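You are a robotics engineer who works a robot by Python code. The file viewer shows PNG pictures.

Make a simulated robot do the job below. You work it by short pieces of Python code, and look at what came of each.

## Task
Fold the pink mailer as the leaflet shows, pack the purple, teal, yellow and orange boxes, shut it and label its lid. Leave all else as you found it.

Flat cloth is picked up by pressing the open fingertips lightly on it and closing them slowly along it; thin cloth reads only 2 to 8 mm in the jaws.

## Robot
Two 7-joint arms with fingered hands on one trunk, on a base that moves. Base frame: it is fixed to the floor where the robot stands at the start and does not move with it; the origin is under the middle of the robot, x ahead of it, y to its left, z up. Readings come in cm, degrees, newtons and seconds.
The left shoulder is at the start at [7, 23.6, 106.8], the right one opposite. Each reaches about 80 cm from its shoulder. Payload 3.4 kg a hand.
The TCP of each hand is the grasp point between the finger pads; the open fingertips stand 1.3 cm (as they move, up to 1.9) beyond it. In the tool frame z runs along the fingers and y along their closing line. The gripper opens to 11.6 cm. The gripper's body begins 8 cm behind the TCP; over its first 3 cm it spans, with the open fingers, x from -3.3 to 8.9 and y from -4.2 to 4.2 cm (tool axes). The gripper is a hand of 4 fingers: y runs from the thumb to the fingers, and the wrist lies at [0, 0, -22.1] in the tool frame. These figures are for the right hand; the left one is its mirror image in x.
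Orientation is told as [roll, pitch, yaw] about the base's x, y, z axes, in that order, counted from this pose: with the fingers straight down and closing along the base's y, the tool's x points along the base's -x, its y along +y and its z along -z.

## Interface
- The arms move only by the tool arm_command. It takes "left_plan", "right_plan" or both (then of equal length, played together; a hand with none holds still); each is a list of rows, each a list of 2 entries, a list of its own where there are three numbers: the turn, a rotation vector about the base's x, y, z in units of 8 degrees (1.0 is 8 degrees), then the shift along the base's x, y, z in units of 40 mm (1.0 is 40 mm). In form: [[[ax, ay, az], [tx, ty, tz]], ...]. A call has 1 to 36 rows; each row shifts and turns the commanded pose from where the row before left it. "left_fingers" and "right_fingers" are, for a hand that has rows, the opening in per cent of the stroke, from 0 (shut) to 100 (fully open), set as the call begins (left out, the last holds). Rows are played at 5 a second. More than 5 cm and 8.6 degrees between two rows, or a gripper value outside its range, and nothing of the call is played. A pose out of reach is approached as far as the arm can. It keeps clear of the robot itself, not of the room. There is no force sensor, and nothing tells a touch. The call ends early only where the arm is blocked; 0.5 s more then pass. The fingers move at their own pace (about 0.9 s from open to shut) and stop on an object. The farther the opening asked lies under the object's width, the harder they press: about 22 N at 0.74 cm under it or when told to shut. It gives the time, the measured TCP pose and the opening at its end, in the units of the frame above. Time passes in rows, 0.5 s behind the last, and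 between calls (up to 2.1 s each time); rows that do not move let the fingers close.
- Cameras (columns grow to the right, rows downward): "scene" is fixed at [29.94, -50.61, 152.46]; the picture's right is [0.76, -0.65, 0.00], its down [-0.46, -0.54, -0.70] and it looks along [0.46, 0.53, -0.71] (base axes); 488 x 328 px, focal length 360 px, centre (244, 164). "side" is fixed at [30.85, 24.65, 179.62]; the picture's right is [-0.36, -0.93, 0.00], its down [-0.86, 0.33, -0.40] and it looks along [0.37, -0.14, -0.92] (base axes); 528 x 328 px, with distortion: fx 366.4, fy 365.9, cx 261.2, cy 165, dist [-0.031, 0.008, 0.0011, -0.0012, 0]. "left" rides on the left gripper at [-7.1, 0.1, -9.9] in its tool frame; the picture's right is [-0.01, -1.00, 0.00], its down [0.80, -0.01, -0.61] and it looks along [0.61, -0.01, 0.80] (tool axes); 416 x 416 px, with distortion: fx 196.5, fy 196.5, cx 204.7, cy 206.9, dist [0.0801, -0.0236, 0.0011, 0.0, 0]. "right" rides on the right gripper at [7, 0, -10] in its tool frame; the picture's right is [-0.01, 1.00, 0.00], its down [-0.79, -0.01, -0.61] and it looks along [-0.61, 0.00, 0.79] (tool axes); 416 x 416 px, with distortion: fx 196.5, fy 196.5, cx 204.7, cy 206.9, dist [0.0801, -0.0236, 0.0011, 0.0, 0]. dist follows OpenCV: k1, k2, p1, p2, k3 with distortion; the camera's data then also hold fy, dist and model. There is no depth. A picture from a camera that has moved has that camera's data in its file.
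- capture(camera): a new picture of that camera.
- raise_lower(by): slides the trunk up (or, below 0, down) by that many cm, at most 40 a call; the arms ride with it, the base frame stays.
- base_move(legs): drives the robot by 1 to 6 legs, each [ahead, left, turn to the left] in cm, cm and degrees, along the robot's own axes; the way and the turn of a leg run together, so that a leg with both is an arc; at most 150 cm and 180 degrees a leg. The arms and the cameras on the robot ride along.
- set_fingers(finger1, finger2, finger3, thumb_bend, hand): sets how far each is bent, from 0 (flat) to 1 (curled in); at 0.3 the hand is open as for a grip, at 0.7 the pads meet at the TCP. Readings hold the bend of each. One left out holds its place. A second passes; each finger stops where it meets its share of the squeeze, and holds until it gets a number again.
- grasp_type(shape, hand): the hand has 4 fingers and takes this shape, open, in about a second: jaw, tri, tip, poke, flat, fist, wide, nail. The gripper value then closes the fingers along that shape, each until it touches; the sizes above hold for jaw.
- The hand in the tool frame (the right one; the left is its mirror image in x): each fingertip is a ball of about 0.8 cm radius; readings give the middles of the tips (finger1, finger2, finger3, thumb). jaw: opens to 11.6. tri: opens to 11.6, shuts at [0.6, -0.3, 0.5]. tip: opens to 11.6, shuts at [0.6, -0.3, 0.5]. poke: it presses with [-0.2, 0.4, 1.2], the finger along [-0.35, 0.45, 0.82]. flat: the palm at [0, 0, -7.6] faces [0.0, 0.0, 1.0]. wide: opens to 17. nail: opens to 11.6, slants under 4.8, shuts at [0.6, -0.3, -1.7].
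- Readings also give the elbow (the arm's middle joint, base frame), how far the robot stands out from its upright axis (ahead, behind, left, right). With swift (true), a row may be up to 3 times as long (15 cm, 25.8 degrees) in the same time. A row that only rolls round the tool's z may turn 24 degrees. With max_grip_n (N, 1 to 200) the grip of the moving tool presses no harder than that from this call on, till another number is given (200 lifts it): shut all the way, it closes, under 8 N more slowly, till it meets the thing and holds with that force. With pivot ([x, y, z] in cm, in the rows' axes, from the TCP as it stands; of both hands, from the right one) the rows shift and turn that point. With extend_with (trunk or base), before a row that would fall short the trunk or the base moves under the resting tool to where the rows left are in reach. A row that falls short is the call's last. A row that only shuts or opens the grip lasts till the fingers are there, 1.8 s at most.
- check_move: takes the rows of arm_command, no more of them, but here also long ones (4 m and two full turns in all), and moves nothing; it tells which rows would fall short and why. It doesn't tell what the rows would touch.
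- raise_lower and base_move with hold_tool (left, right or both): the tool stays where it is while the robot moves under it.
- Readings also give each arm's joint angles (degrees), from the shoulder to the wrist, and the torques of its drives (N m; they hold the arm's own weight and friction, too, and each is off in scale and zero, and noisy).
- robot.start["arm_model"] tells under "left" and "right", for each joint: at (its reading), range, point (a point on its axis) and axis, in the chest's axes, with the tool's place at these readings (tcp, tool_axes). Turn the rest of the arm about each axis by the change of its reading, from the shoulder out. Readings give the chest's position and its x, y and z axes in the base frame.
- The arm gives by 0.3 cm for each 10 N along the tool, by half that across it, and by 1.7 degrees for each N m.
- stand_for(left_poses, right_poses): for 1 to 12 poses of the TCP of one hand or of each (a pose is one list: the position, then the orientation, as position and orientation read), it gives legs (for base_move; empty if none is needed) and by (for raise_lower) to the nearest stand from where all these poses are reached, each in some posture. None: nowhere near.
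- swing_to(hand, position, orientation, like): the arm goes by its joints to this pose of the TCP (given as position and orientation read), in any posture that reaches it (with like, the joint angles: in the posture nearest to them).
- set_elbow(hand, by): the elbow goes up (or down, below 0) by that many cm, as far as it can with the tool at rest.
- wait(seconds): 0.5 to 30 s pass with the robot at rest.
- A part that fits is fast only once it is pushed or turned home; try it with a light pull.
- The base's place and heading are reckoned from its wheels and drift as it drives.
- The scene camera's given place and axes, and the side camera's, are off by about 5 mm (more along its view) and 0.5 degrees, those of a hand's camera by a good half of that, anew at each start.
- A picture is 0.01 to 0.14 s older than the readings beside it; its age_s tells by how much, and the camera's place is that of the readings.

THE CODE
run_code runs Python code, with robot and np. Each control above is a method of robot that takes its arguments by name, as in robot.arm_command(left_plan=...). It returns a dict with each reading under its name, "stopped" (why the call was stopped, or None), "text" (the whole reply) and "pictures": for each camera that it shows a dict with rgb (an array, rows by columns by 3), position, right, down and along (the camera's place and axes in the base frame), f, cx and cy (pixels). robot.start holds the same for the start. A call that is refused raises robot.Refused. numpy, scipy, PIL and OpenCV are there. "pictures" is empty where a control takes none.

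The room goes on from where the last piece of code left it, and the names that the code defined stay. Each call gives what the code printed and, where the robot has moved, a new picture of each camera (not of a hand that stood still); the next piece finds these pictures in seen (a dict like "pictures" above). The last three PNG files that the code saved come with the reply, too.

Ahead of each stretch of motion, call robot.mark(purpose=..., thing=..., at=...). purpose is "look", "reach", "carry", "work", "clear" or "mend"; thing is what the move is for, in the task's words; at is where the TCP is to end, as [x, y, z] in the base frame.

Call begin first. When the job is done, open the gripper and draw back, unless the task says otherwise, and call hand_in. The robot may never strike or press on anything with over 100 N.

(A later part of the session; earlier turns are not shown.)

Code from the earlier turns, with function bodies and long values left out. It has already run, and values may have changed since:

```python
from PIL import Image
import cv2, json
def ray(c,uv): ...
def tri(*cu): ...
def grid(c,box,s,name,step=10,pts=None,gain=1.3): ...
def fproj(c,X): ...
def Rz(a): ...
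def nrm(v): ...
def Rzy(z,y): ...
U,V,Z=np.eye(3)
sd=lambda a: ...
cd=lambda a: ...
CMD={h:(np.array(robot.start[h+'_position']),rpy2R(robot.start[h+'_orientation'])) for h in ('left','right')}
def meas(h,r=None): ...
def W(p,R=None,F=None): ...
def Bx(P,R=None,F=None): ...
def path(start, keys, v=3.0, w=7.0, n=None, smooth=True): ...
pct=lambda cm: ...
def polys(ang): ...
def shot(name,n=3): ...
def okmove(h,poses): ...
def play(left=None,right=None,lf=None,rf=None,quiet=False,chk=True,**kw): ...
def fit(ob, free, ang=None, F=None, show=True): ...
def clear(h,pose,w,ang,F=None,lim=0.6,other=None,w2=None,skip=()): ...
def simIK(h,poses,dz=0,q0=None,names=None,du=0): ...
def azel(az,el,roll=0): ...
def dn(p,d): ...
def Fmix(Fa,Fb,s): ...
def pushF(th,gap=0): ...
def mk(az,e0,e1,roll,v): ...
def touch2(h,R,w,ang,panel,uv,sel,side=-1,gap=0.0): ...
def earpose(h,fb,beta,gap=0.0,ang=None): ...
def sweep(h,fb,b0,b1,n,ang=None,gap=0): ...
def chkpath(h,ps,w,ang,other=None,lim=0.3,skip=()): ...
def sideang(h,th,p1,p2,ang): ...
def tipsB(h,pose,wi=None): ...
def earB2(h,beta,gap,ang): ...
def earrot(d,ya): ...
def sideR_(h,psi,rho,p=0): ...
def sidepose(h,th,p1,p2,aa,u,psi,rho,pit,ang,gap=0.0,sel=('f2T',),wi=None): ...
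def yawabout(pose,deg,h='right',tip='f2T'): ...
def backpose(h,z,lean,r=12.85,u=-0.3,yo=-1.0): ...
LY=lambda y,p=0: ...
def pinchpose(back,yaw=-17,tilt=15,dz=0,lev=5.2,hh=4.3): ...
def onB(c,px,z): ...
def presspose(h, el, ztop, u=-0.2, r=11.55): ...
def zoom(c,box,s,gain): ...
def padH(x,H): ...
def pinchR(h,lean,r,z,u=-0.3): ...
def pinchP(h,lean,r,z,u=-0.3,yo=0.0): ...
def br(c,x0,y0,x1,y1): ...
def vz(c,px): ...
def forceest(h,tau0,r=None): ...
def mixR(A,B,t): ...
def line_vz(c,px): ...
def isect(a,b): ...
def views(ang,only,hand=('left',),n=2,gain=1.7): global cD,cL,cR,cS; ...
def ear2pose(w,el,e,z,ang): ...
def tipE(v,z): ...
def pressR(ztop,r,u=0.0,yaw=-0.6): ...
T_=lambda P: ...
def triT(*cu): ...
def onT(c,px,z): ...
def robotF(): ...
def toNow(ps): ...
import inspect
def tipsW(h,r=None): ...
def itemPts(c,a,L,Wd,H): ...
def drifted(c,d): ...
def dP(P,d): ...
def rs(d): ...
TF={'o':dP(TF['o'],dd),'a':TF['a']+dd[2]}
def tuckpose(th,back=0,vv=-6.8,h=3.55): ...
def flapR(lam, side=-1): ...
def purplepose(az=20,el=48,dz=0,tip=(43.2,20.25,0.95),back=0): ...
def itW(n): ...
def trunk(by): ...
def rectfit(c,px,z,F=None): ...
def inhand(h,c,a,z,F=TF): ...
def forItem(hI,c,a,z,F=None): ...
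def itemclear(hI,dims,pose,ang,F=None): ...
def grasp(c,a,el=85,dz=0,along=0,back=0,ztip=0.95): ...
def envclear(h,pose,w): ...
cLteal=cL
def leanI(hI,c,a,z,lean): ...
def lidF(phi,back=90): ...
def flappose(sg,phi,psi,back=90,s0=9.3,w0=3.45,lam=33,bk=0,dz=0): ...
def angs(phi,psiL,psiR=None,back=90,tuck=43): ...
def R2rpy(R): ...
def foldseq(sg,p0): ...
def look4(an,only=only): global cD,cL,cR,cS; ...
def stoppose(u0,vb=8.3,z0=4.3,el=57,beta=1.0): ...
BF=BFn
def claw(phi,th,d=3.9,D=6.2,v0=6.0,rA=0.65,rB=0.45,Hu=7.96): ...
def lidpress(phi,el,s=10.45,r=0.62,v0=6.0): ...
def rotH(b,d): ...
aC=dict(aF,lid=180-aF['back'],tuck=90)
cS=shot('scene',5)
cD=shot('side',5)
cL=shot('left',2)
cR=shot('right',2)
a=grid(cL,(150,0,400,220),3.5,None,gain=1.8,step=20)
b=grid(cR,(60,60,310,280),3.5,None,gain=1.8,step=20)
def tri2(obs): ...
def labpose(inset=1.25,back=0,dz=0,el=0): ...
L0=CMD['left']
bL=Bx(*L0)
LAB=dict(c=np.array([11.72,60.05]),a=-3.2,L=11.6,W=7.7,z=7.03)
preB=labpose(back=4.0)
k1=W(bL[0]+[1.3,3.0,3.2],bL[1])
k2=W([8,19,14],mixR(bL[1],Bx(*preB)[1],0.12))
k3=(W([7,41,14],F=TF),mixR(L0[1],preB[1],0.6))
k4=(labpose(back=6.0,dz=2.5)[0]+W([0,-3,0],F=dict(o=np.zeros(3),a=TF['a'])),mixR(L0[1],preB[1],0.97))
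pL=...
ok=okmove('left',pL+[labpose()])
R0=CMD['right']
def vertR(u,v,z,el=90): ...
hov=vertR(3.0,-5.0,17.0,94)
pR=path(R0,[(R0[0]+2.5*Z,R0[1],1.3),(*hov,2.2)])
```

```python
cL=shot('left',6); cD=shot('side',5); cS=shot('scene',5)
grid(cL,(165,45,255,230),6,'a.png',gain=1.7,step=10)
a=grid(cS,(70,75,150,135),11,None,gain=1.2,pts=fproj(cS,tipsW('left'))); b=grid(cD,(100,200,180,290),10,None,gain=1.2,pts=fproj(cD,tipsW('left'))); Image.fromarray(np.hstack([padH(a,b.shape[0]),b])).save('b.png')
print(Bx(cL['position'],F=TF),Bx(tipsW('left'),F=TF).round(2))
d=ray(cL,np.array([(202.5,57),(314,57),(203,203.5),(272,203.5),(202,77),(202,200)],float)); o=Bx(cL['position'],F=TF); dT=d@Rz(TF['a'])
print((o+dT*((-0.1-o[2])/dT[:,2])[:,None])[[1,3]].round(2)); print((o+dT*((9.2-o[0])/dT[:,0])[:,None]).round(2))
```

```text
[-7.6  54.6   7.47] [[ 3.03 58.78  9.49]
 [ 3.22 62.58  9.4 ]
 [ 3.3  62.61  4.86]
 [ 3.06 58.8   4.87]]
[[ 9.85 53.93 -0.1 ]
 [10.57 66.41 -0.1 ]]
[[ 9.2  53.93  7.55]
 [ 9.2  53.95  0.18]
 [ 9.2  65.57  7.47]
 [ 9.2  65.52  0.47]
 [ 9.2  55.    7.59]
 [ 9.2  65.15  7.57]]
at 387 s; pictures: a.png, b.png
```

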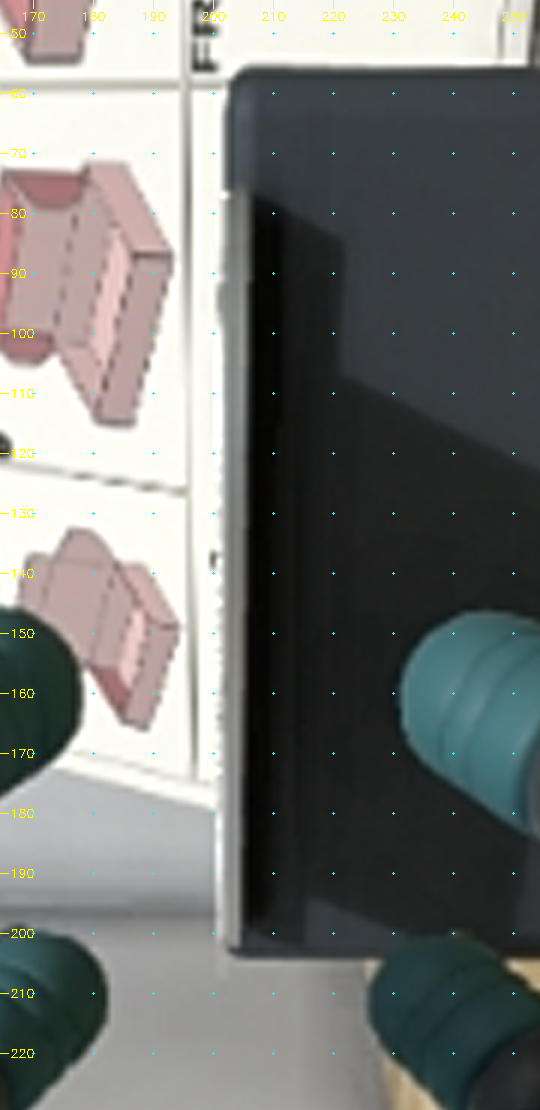

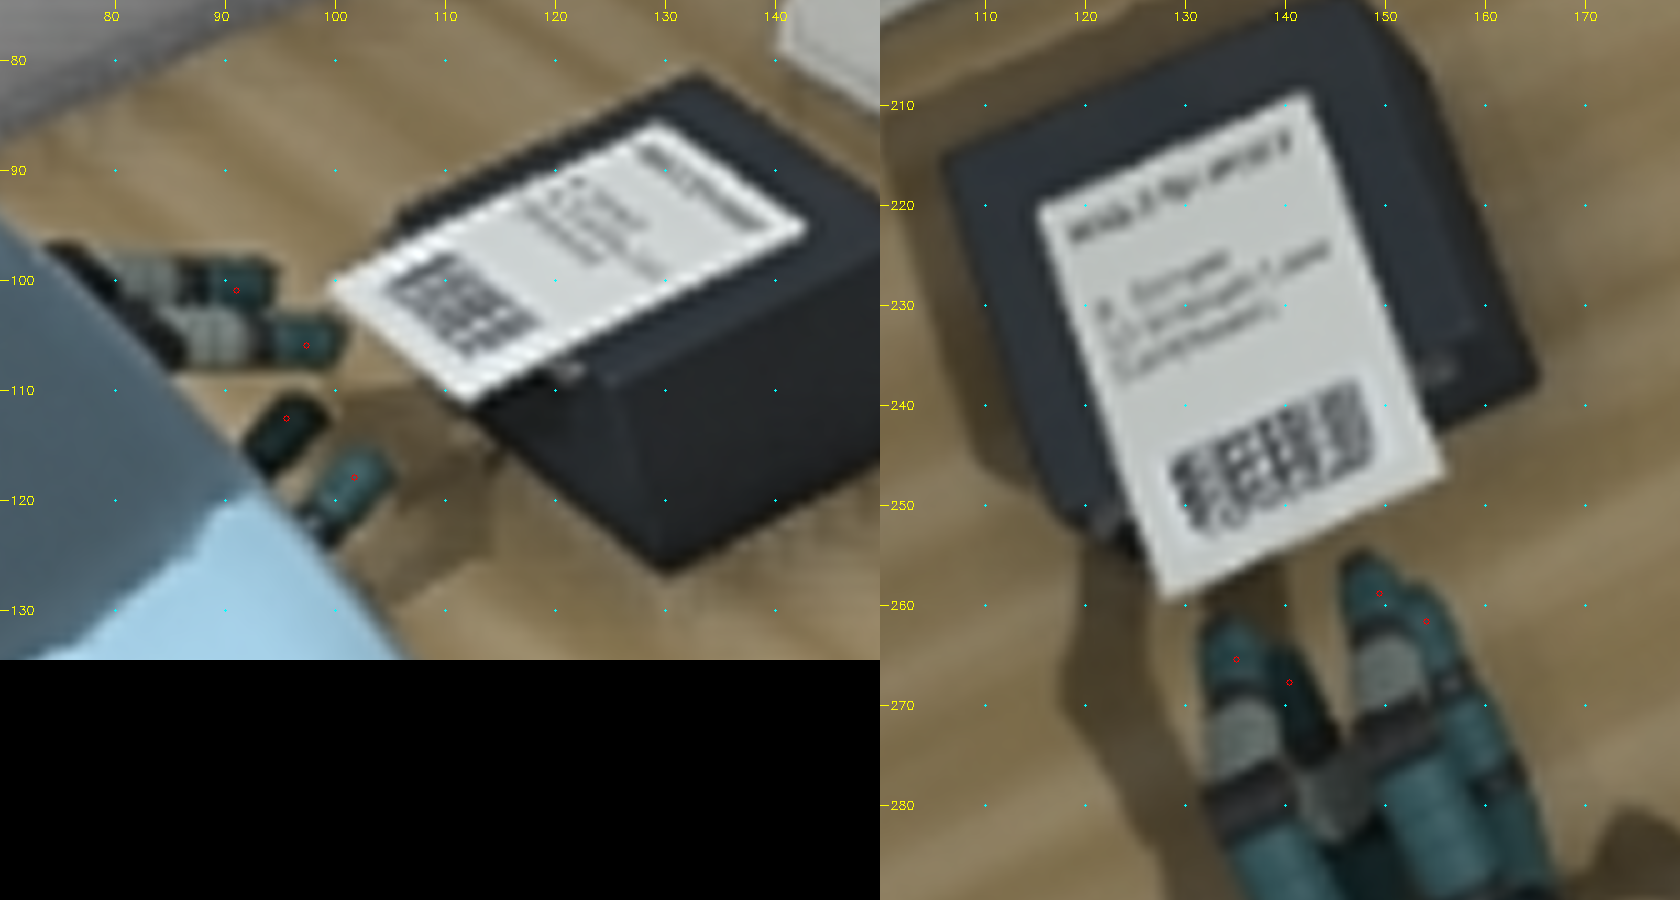

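```python
L0=CMD['left']; dvec=L0[1][:,2]; lat=np.cross(Z,dvec)
gLb=(L0[0]+3.85*dvec-0.25*lat+0.08*Z,L0[1])
r=play(left=path(L0,[gLb],n=3),quiet=True)
r=play(left=[CMD['left']]*3,lf=0)
print(r['left_fingertips'],Bx(tipsW('left'),F=TF).round(2))
cL=shot('left',3); cD=shot('side',4); cS=shot('scene',4)
grid(cL,(120,20,300,260),4.5,'a.png',gain=1.7,step=10)
a=grid(cS,(70,75,150,135),11,None,gain=1.2); b=grid(cD,(100,200,180,290),10,None,gain=1.2); Image.fromarray(np.hstack([padH(a,b.shape[0]),b])).save('b.png')
```

```text
t 390.4 stopped None
left box [-13.47  65.     7.32] z [1.   0.09 0.  ] y [-0. -0.  1.] err [0.07 0.19 0.21] 0.2 open 0.0 q [  -9.   28.   61.   42.  123.  -71. -118.] elb [-42.  37.  23.] tau [-0.48, 11.07, 1.01, 3.37, 0.3, -0.38, 0.17]
right box [ 2.95 -5.09 17.2 ] z [-0.07  0.   -1.  ] y [-1.    0.    0.07] err [-0.05 -0.09  0.2 ] 0.1 open 4.65 q [  84.   19.  -93.   80.   89.  -86. -118.] elb [-12. -31.  43.] tau [19.43, 0.01, 8.65, 0.53, 0.06, -0.01, 0.01]
[[-1.88, 0.69, 0.44], [1.87, 0.54, 0.43], [1.92, -0.41, 0.34], [-1.76, -0.34, 0.31]] [[ 6.97 58.36  8.  ]
 [ 7.18 62.11  7.87]
 [ 7.09 62.16  6.92]
 [ 6.85 58.49  6.97]]
at 390 s; pictures: scene, left, side, a.png, b.png
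```

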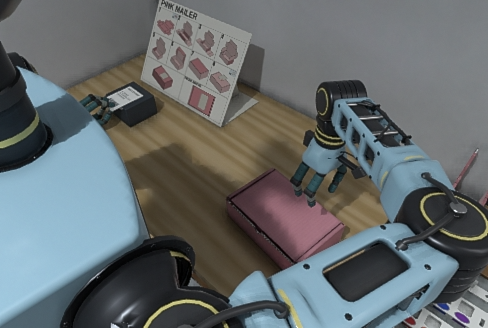

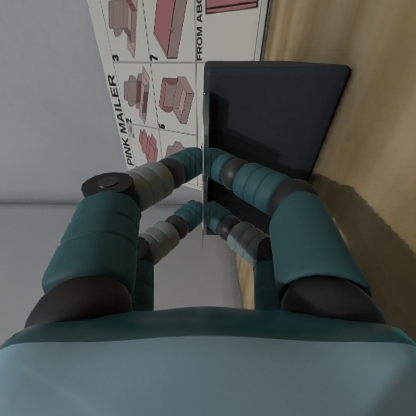

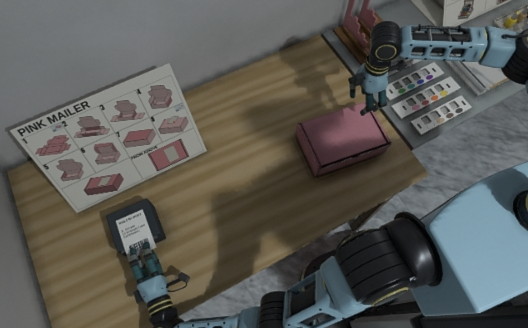

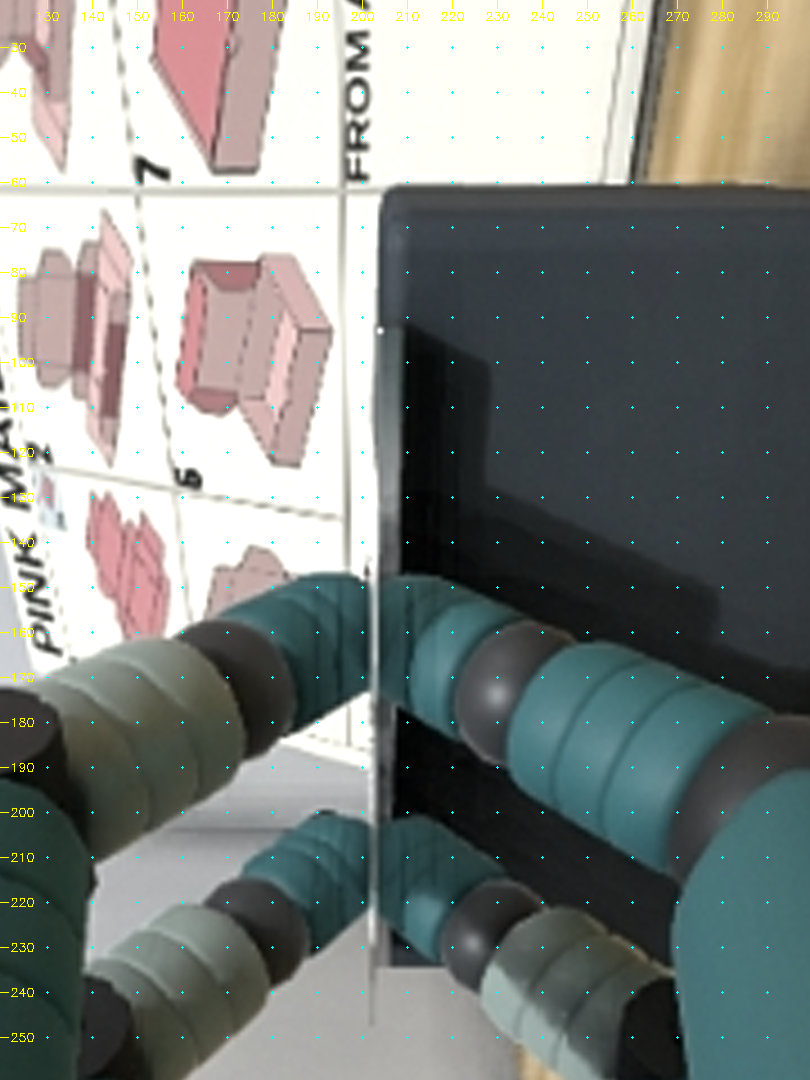

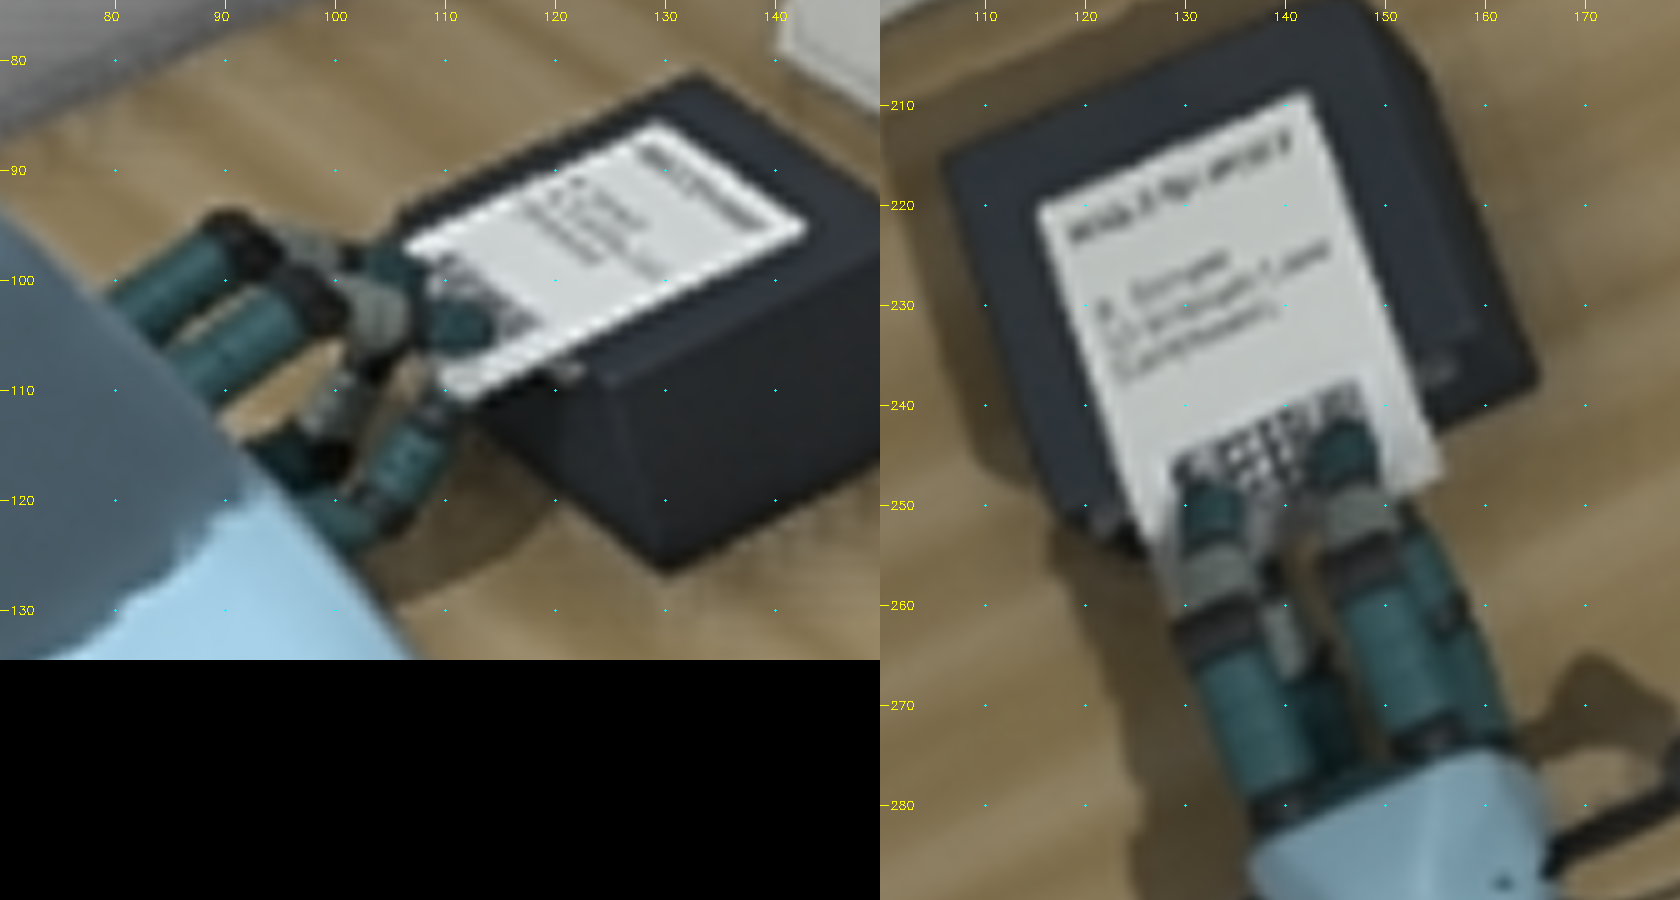

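```python
L0=CMD['left']
robot.mark(purpose='carry',thing='label',at=[float(x) for x in W([-4.5,-1.8,10.5]).round(1)])
r=play(left=path(L0,[(L0[0]+1.5*Z+0.1*dvec,L0[1],0.8),(L0[0]+6.0*Z-0.5*dvec,L0[1],1.5)]))
print(r['left_fingertips'])
cL=shot('left',3); cD=shot('side',4); cS=shot('scene',4)
grid(cL,(120,20,340,260),4.2,'a.png',gain=1.7,step=10)
a=grid(cS,(65,55,155,135),10,None,gain=1.2); b=grid(cD,(90,200,180,290),10,None,gain=1.2); Image.fromarray(np.hstack([padH(a,b.shape[0]),b])).save('b.png')
```

```text
t 392.0 stopped None
left box [-14.11  64.67  13.01] z [ 1.    0.09 -0.  ] y [0. 0. 1.] err [-0.07 -0.09 -0.1 ] 0.1 open 0.0 q [ -18.   23.   62.   64.  124.  -64. -104.] elb [-46.  35.  23.] tau [1.04, 12.67, 2.34, 4.7, 1.0, -0.46, 0.08]
right box [ 2.94 -5.07 17.21] z [-0.07  0.   -1.  ] y [-1.    0.    0.07] err [-0.06 -0.07  0.21] 0.1 open 4.65 q [  84.   19.  -93.   80.   89.  -86. -118.] elb [-12. -31.  43.] tau [19.25, -0.8, 8.63, 0.49, 0.04, 0.01, 0.01]
[[-1.88, 0.69, 0.44], [1.87, 0.54, 0.43], [1.92, -0.41, 0.34], [-1.76, -0.34, 0.31]]
at 392 s; pictures: scene, left, side, a.png, b.png
```

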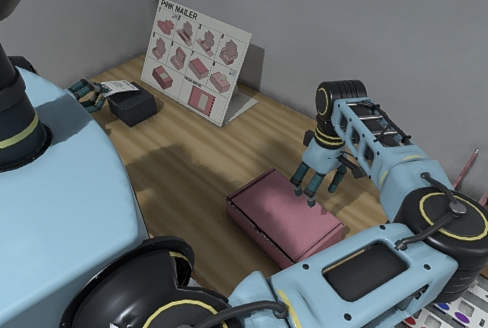

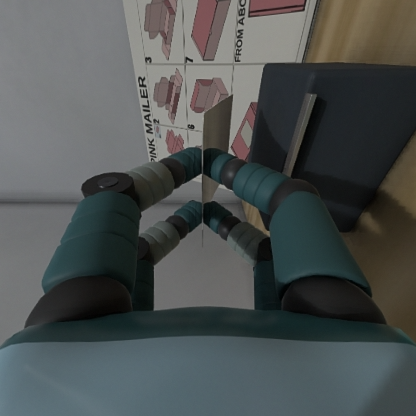

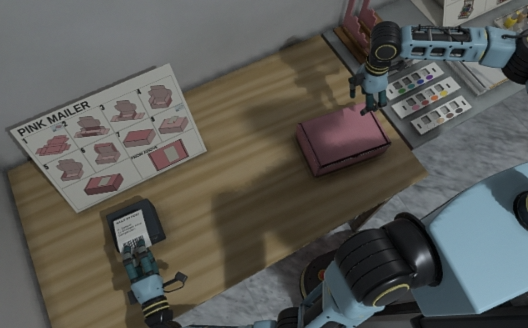

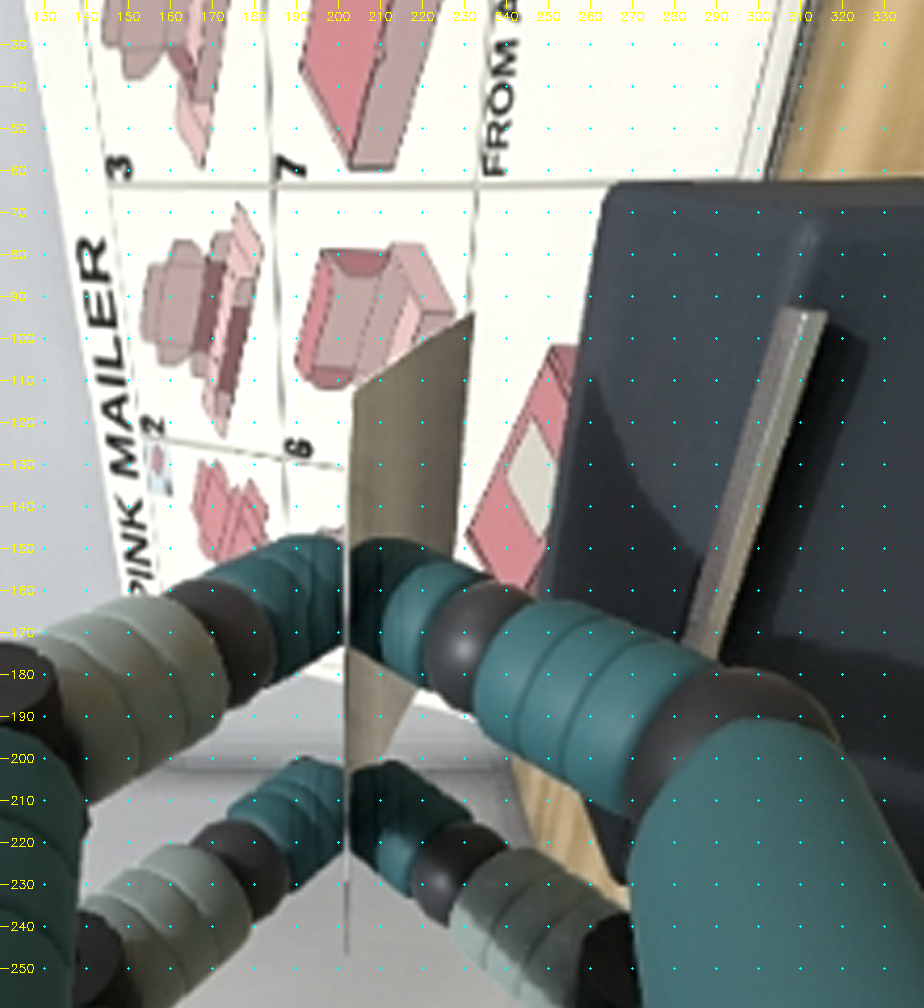

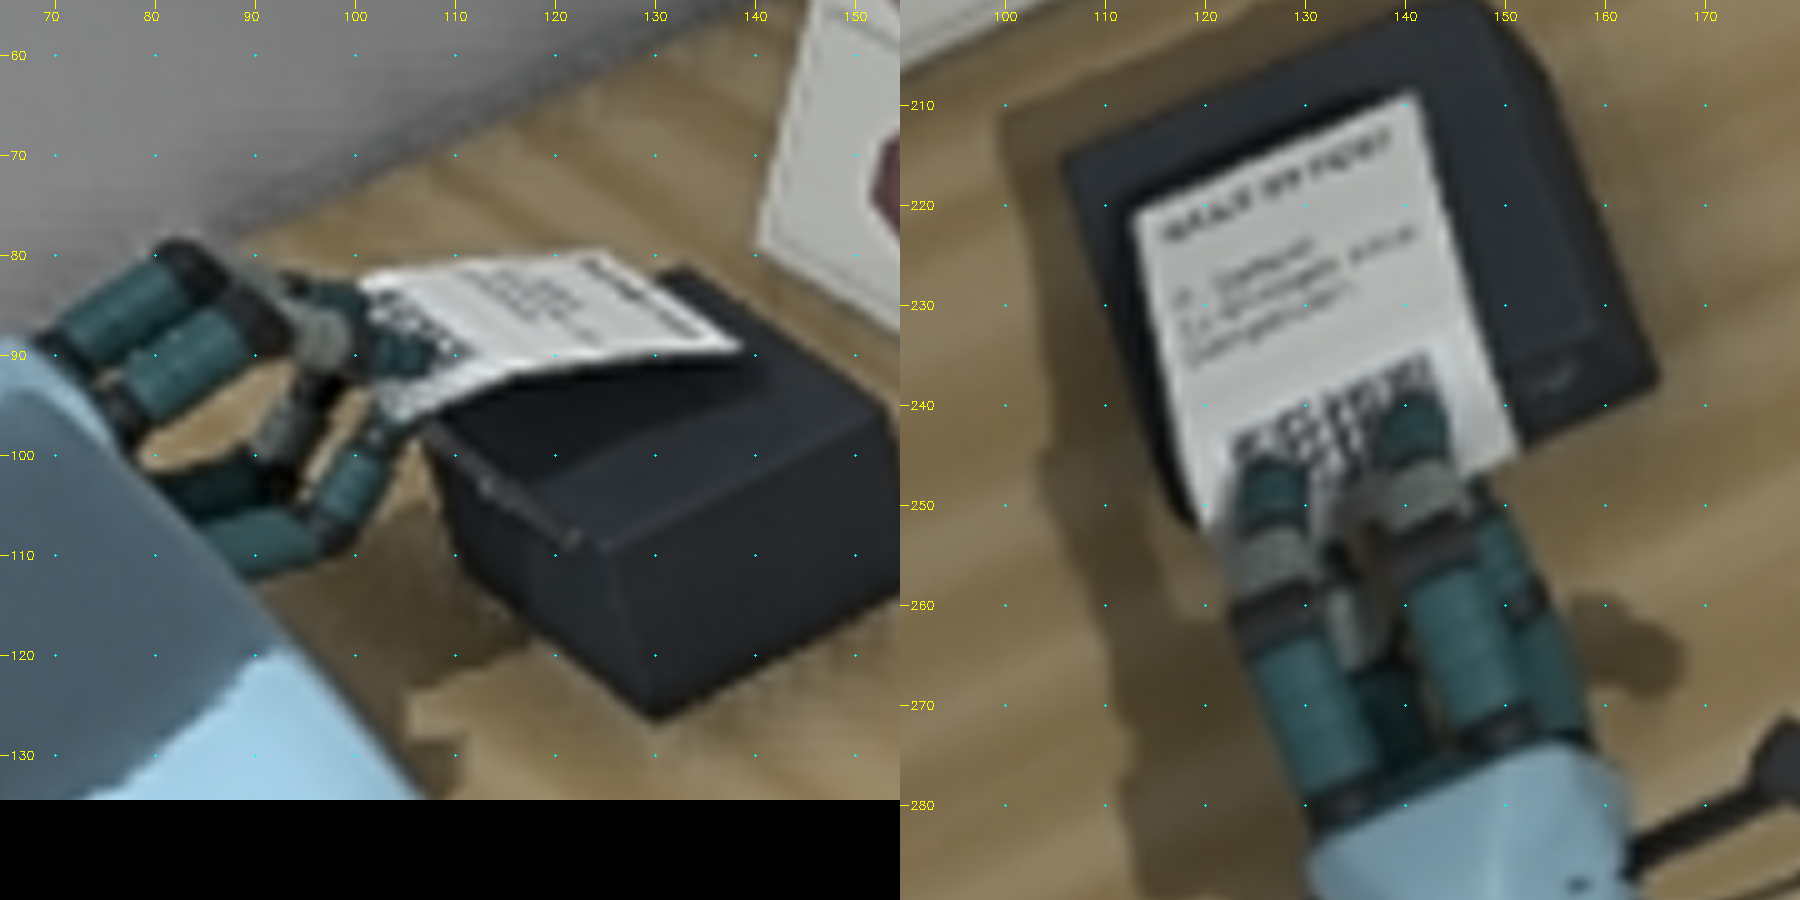

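```python
P,R=meas('left')
def inTool(pT): return ((W(pT,F=TF)-P)@R).round(2)
fr=tri2([(cL,(232.3,94)),(cS,(139,89.5)),(cD,(141,208.6))]); fl=tri2([(cS,(125,79.5)),(cD,(112.4,221))]); nr=tri2([(cS,(104.5,96.5)),(cD,(152,244.5))]); j1=tri2([(cL,(203.5,112)),(cS,(115.5,92))])
for n,x in(('far right',fr),('far left',fl),('near right',nr),('joint',j1)): print(n,x,inTool(x[0]))
# near edge in the tool's plane, from the hand camera
for px in((202,247),):
    d=ray(cL,np.array([px],float))[0]@R; o=(cL['position']-P)@R; print(o.round(2),[(o+d*(x-o[0])/d[0]).round(2) for x in(3.85,)])
cD8=shot('side',10); cS8=shot('scene',10)
a=grid(cD8,(140,130,200,180),16,None,gain=1.3); b=grid(cS8,(180,75,225,125),16,None,gain=1.3); Image.fromarray(np.hstack([a,b])).save('a.png')
```

```text
far right (array([16.02, 55.62, 10.65]), [[0.1, -0.0], [-0.9, -1.2], [0.1, -0.3]]) [-3.83 -2.34 10.3 ]
far left (array([16.62, 63.59, 10.16]), [[-0.1, 0.1], [-0.0, -0.1]]) [ 4.17 -2.83 10.44]
near right (array([ 4.97, 56.26, 13.07]), [[-0.0, 0.0], [-0.0, -0.0]]) [-3.82  0.06 -0.78]
joint (array([ 8.46, 55.89, 13.2 ]), [[0.0, -0.0], [-0.4, -0.5]]) [-3.99  0.2   2.73]
[-6.67  0.17 -9.93] [array([ 3.85,  0.25, -0.75])]
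at 392 s; pictures: a.png
```

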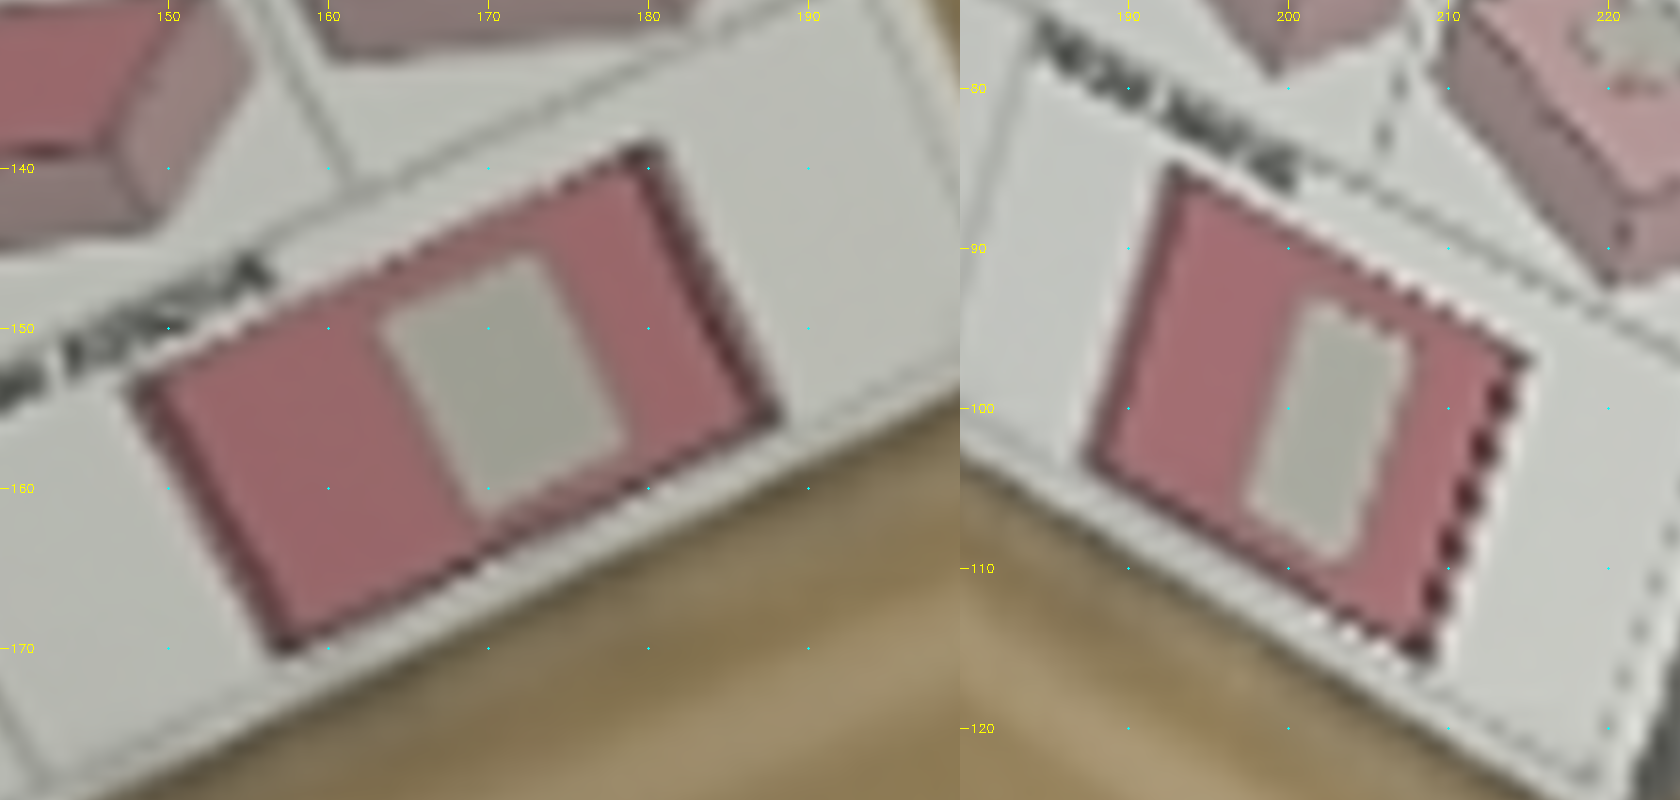

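```python
dst=np.float32([(7.8,12.03),(7.8,-12.03),(-7.8,-12.03),(-7.8,12.03)])
for src,lab in(([(147.3,153.7),(180.5,138.3),(188.7,156),(156.8,171)],[(163,149.5),(173,145),(178.8,157.5),(169.3,162.3)]),([(192.7,84.3),(215.5,96.7),(208.8,116.3),(187,103)],[(201.3,92.3),(208.3,96.3),(203.7,110.5),(197,106.5)])):
    Hm=cv2.getPerspectiveTransform(np.float32(src),dst); q=cv2.perspectiveTransform(np.float32([lab]),Hm)[0]; print(q.round(1).tolist(),q.mean(0).round(2))
cR=shot('right',5)
a=grid(cR,(120,45,340,265),4.5,None,gain=1.3,step=10); b=grid(cD8,(290,90,400,185),8,None,gain=1.7); Image.fromarray(np.hstack([a,padH(b,a.shape[0])])).save('a.png')
```

```text
[[5.599999904632568, 1.600000023841858], [5.5, -5.599999904632568], [-5.400000095367432, -5.5], [-5.699999809265137, 1.7999999523162842]] [ 0.01 -1.92]
[[5.5, 1.600000023841858], [5.5, -5.800000190734863], [-6.0, -5.900000095367432], [-6.0, 1.399999976158142]] [-0.24 -2.17]
at 392 s; pictures: a.png
```

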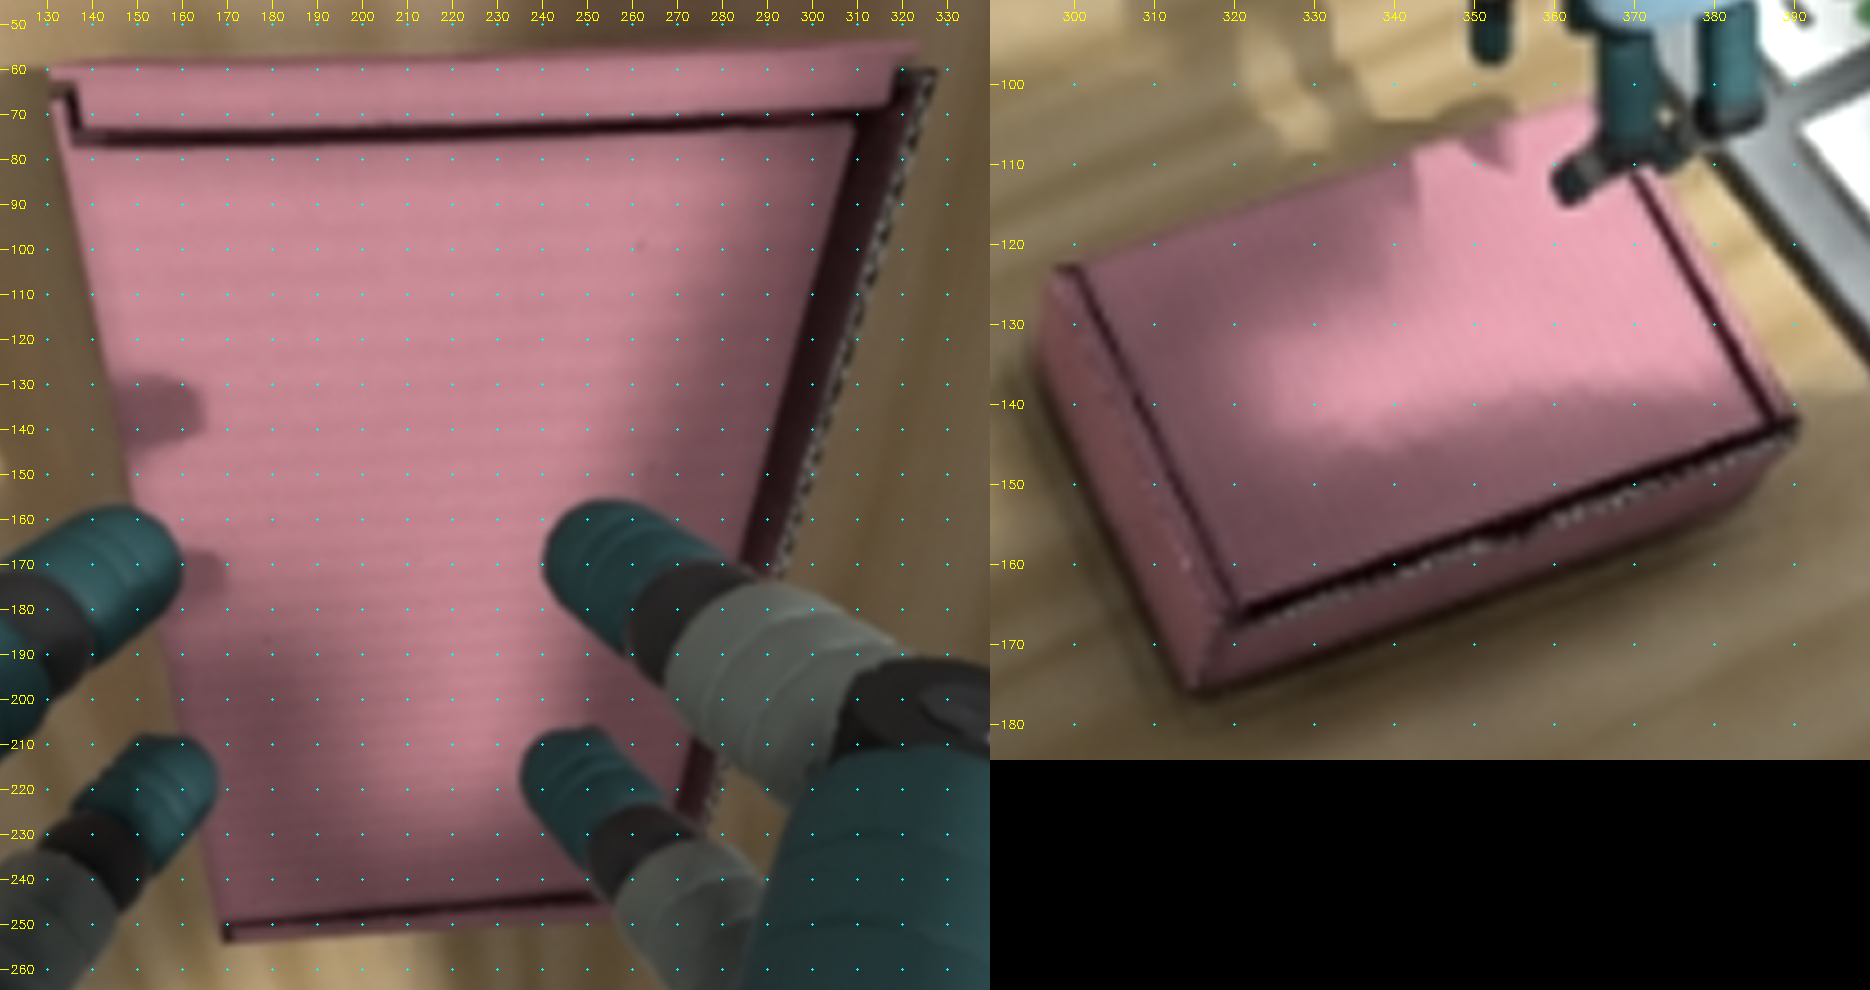

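```python
ob=[(cR,'lid',(29.71,-10.76),(309.5,72.5)),(cR,'lid',(14.62,-10.76),(135,77.7)),(cR,'lid',(14.62,10.76),(170,249.5)),(cR,'sideR',(7.8,-18.87),(130.5,60.5)),(cR,'sideR',(-7.8,-18.87),(323,55.5)),(cR,'front',(-14.62,-11.54),(326,61)),(cR,'lid',((29.71,-10),(29.71,10)),[(290,145),(270,220)]),(cR,'front',((-14.62,-11),(-14.62,11)),[(298,152),(276.5,228)]),
(cD8,'lid',(29.71,-10.76),(385.8,142.2)),(cD8,'lid',(29.71,10.76),(321,164.5)),(cD8,'lid',(14.62,10.76),(301.2,122.5)),(cD8,'base',(-7.8,11.92),(315,175.8))]
aC,BF=fit(ob,['du','dv','yaw','back','front','lid'],ang=aC,F=BF); print(BF,180-aC['back']-aC['lid'],polys(aC)['lid'].round(2))
UL=float(polys(aC)['lid'][:,0].mean())-0.05; VL=-2.0; ZL=7.06
def labhand(u,h,e,v=VL):
    R=azel(0,e,0); return W(np.array([u,v,ZL+h])-R@np.array([0.05,0.15,0.4]),R)
far=UL+5.8
preP=labhand(far-9.08,4.9+1.3,15); land=labhand(far-9.1,4.85,15); low=labhand(far-10.0,2.8,20)
for p in(preP,land,low): print(Bx(p[0]),clear('left',p,0.0,aC,lim=2.0,other=(CMD['right'],4.6)))
print(clear('left',low,1.6,aC,lim=2.0))
L0=CMD['left']
k1=(W([4,50,15.5],F=TF),mixR(L0[1],preP[1],0.15)); k2=(W([-3,20,15.0]),mixR(L0[1],preP[1],0.7))
pL=path(L0,[k1,k2,(*labhand(far-9.1,6.6,15,v=4),3.5),(*preP,2.0)],v=4.0,w=8); print(len(pL),okmove('left',pL+[land,low]))
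chkpath('left',pL,0.0,aC,lim=2.0,other=(CMD['right'],4.6))
simIK('left',[k1,k2,preP,low]);
```

```text
{'du': (-0.01, 0.07), 'dv': (-0.16, 0.03), 'yaw': (-0.06, 0.2), 'back': (89.8, 0.77), 'front': (85.7, 0.79), 'lid': (92.29, 0.7)} res [-0.   0.3 -0.1  0.7 -1.7  0.2 -0.3 -0.3  0.2 -0.1  0.1  0.1 -0.1  0.3  0.2 -0.4  1.5  0.7  0.8  1.2  0.6 -0.2  0.7  0.6]
{'o': array([ 71.92, -17.94,  76.07]), 'a': np.float64(-0.606389134240538)} -2.095741710320155 [[  7.72 -10.76   6.92]
 [ -7.36 -10.76   6.37]
 [ -7.36  10.76   6.37]
 [  7.72  10.76   6.92]]
[-3.57 -2.05 13.22] {'hand': ('f1T', 'f2n', 2.3)}
[-3.59 -2.05 11.87] {'front': ('f3p', 1.1), 'lid': ('thp', 1.8), 'tuck': ('thp', 1.8), 'hand': ('f1d', 'f2n', 3.1)}
[-4.49 -2.05  9.86] {'front': ('f3d', -0.1), 'lid': ('f3d', 0.7), 'tuck': ('f3d', 0.7)}
{'front': ('f3d', -0.4), 'lid': ('thd', 0.2), 'tuck': ('thd', 0.2)}
20 ok
  row 17 [-3.59  1.46 13.44] {'hand': ('f1T', 'f2n', 2.9)}
  row 18 [-3.58 -0.48 13.31] {'hand': ('f1T', 'f2n', 2.1)}
  row 19 [-3.57 -2.05 13.22] {'hand': ('f1T', 'f2n', 2.3)}
left 0 err 0.0 0.0 q [-18.  -2.  69.  98. 104. -64. -89.] elb [-32.  25.  19.] wr [-18.  52.  16.]
left 1 err 0.0 0.0 q [-41.  -9.  -4. 127.   5.  -8. -15.] elb [-41.  20.  23.] wr [-11.  17.  19.]
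left 2 err 0.0 0.0 q [ -6.   7. -59. 106. -70. -61.  74.] elb [-27.  23.  18.] wr [-14.  -5.  19.]
left 3 err 0.0 0.0 q [ -3.   9. -62. 103. -64. -65.  76.] elb [-25.  24.  18.] wr [-15.  -5.  17.]
at 392 s; pictures: scene, side
```

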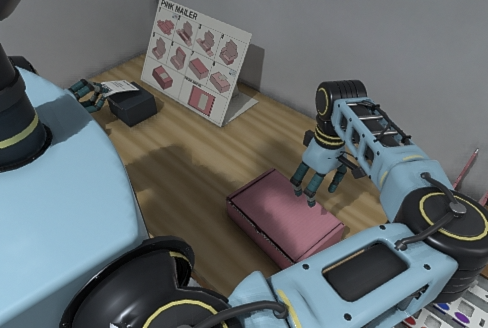

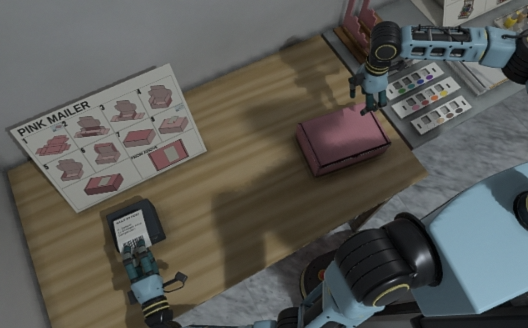

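```python
aC['lid']=180-aC['back']
def droop(e):
    a1=18.5; 
    for _ in range(20):
        a2=4.7*cd(e+a1+4); a1=19.6*(0.75*cd(e+a1)+0.25*cd(e+a1+a2))
    an=np.array([e,e+a1,e+a1+a2]); Ls=np.array([2.68,3.87,3.87]); return float((Ls*np.cos(np.radians(an))).sum()),float((Ls*np.sin(np.radians(an))).sum())
print(droop(0),droop(15),droop(20))
for e,h in((24,3.0),(26,3.0),(28,3.0),(26,3.3)):
    p=labhand(far-9.9,h,e); print(e,h,clear('left',p,0.0,aC,lim=2.0),clear('left',p,1.5,aC,lim=2.0))
E=18; dx,dz=droop(E)
preP=labhand(far-dx,dz+1.2,E)
hov2=vertR(4.6,-3.0,16.5,94)
k1=(W([4,50,16.0],F=TF),mixR(L0[1],preP[1],0.45)); k2=(W([-2.5,21,15.2]),mixR(L0[1],labhand(0,0,22)[1],0.9))
pL=path(L0,[k1,k2,(*labhand(far-dx,dz+1.7,19,v=4),3.5),(*preP,2.0)],v=4.0,w=8); ok=okmove('left',pL+[labhand(far-9.9,3,26)]); print(len(pL),ok)
chkpath('left',pL,0.0,aC,lim=2.0,other=(hov2,1.0))
simIK('left',[k1,k2,preP]);
```

```text
(9.918361796938193, 2.725378867073028) (9.043883831666815, 4.9564080065425795) (8.653306327752821, 5.629429966107429)
24 3.0 {'front': ('f3d', 0.4), 'lid': ('f3d', 0.6), 'tuck': ('thd', 0.6)} {'front': ('f3d', 0.1), 'lid': ('thd', 0.2), 'tuck': ('thd', 0.2)}
26 3.0 {'front': ('thd', 0.6), 'lid': ('f3d', 0.7), 'tuck': ('f3d', 0.7)} {'front': ('thd', 0.3), 'lid': ('thd', 0.3), 'tuck': ('thd', 0.3)}
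28 3.0 {'front': ('thd', 0.7), 'lid': ('f3d', 0.9), 'tuck': ('thd', 0.9)} {'front': ('f3d', 0.5), 'lid': ('thd', 0.5), 'tuck': ('thd', 0.5)}
26 3.3 {'front': ('thd', 0.9), 'lid': ('f3d', 1.0), 'tuck': ('f3d', 1.0)} {'front': ('thd', 0.5), 'lid': ('thd', 0.6), 'tuck': ('thd', 0.6)}
20 ok
left 0 err 0.0 0.0 q [-21.  -0.  68. 102.  98. -64. -82.] elb [-33.  26.  20.] wr [-18.  52.  19.]
left 1 err 0.0 0.0 q [-36.   8.  -7. 133. -20. -28.  23.] elb [-38.  27.  22.] wr [-9. 18. 23.]
left 2 err 0.0 0.0 q [ -4.   8. -60. 108. -64. -65.  70.] elb [-25.  23.  18.] wr [-14.  -5.  20.]
at 392 s; pictures: scene, side
```

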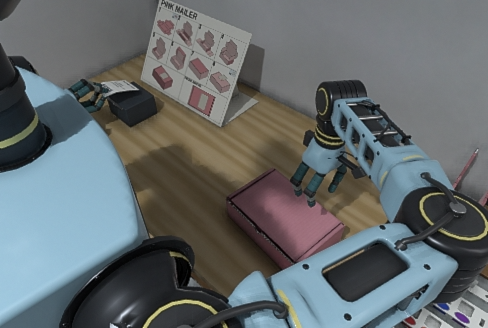

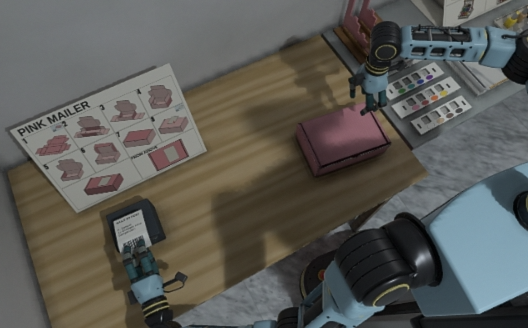

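```python
pR=[CMD['right']]*10+path(CMD['right'],[hov2],n=4)
r=play(left=pL,right=pR,rf=pct(1.0))
cS=shot('scene',4); cD=shot('side',4); cL=shot('left',3); cR=shot('right',3)
tg=np.array([W(p) for p in itemPts((UL,VL),0,11.6,7.7,ZL)])
a=grid(cS,(215,150,355,285),6.5,None,gain=1.4,pts=fproj(cS,tg)); b=grid(cD,(290,80,400,190),8,None,gain=1.5,pts=fproj(cD,tg)); Image.fromarray(np.hstack([padH(a,880),b])).save('a.png')
a=grid(cL,(60,0,360,300),3,None,gain=1.7,pts=fproj(cL,tg),step=20); b=grid(cR,(80,20,380,320),3,None,gain=1.5,pts=fproj(cR,tg),step=20); Image.fromarray(np.hstack([a,b])).save('b.png')
```

```text
t 397.4 stopped None
left box [-3.56 -2.3  13.67] z [ 0.95  0.   -0.31] y [0.31 0.   0.95] err [-0.25 -0.25  0.06] 0.0 open 0.0 q [ -13.    2.  -53.  109.  110.   56. -114.] elb [-44.  21.  18.] tau [2.61, -5.73, -1.97, 6.48, -0.53, -0.67, 0.09]
right box [ 4.82 -3.16 16.5 ] z [-0.07 -0.   -1.  ] y [-1.   -0.    0.07] err [ 0.22 -0.16 -0.  ] 0.1 open 0.86 q [  83.   13.  -93.   71.   88.  -85. -121.] elb [-12. -28.  42.] tau [19.88, -0.2, 8.19, 0.49, 0.06, 0.0, 0.0]
at 397 s; pictures: scene, right, left, side, a.png, b.png
```

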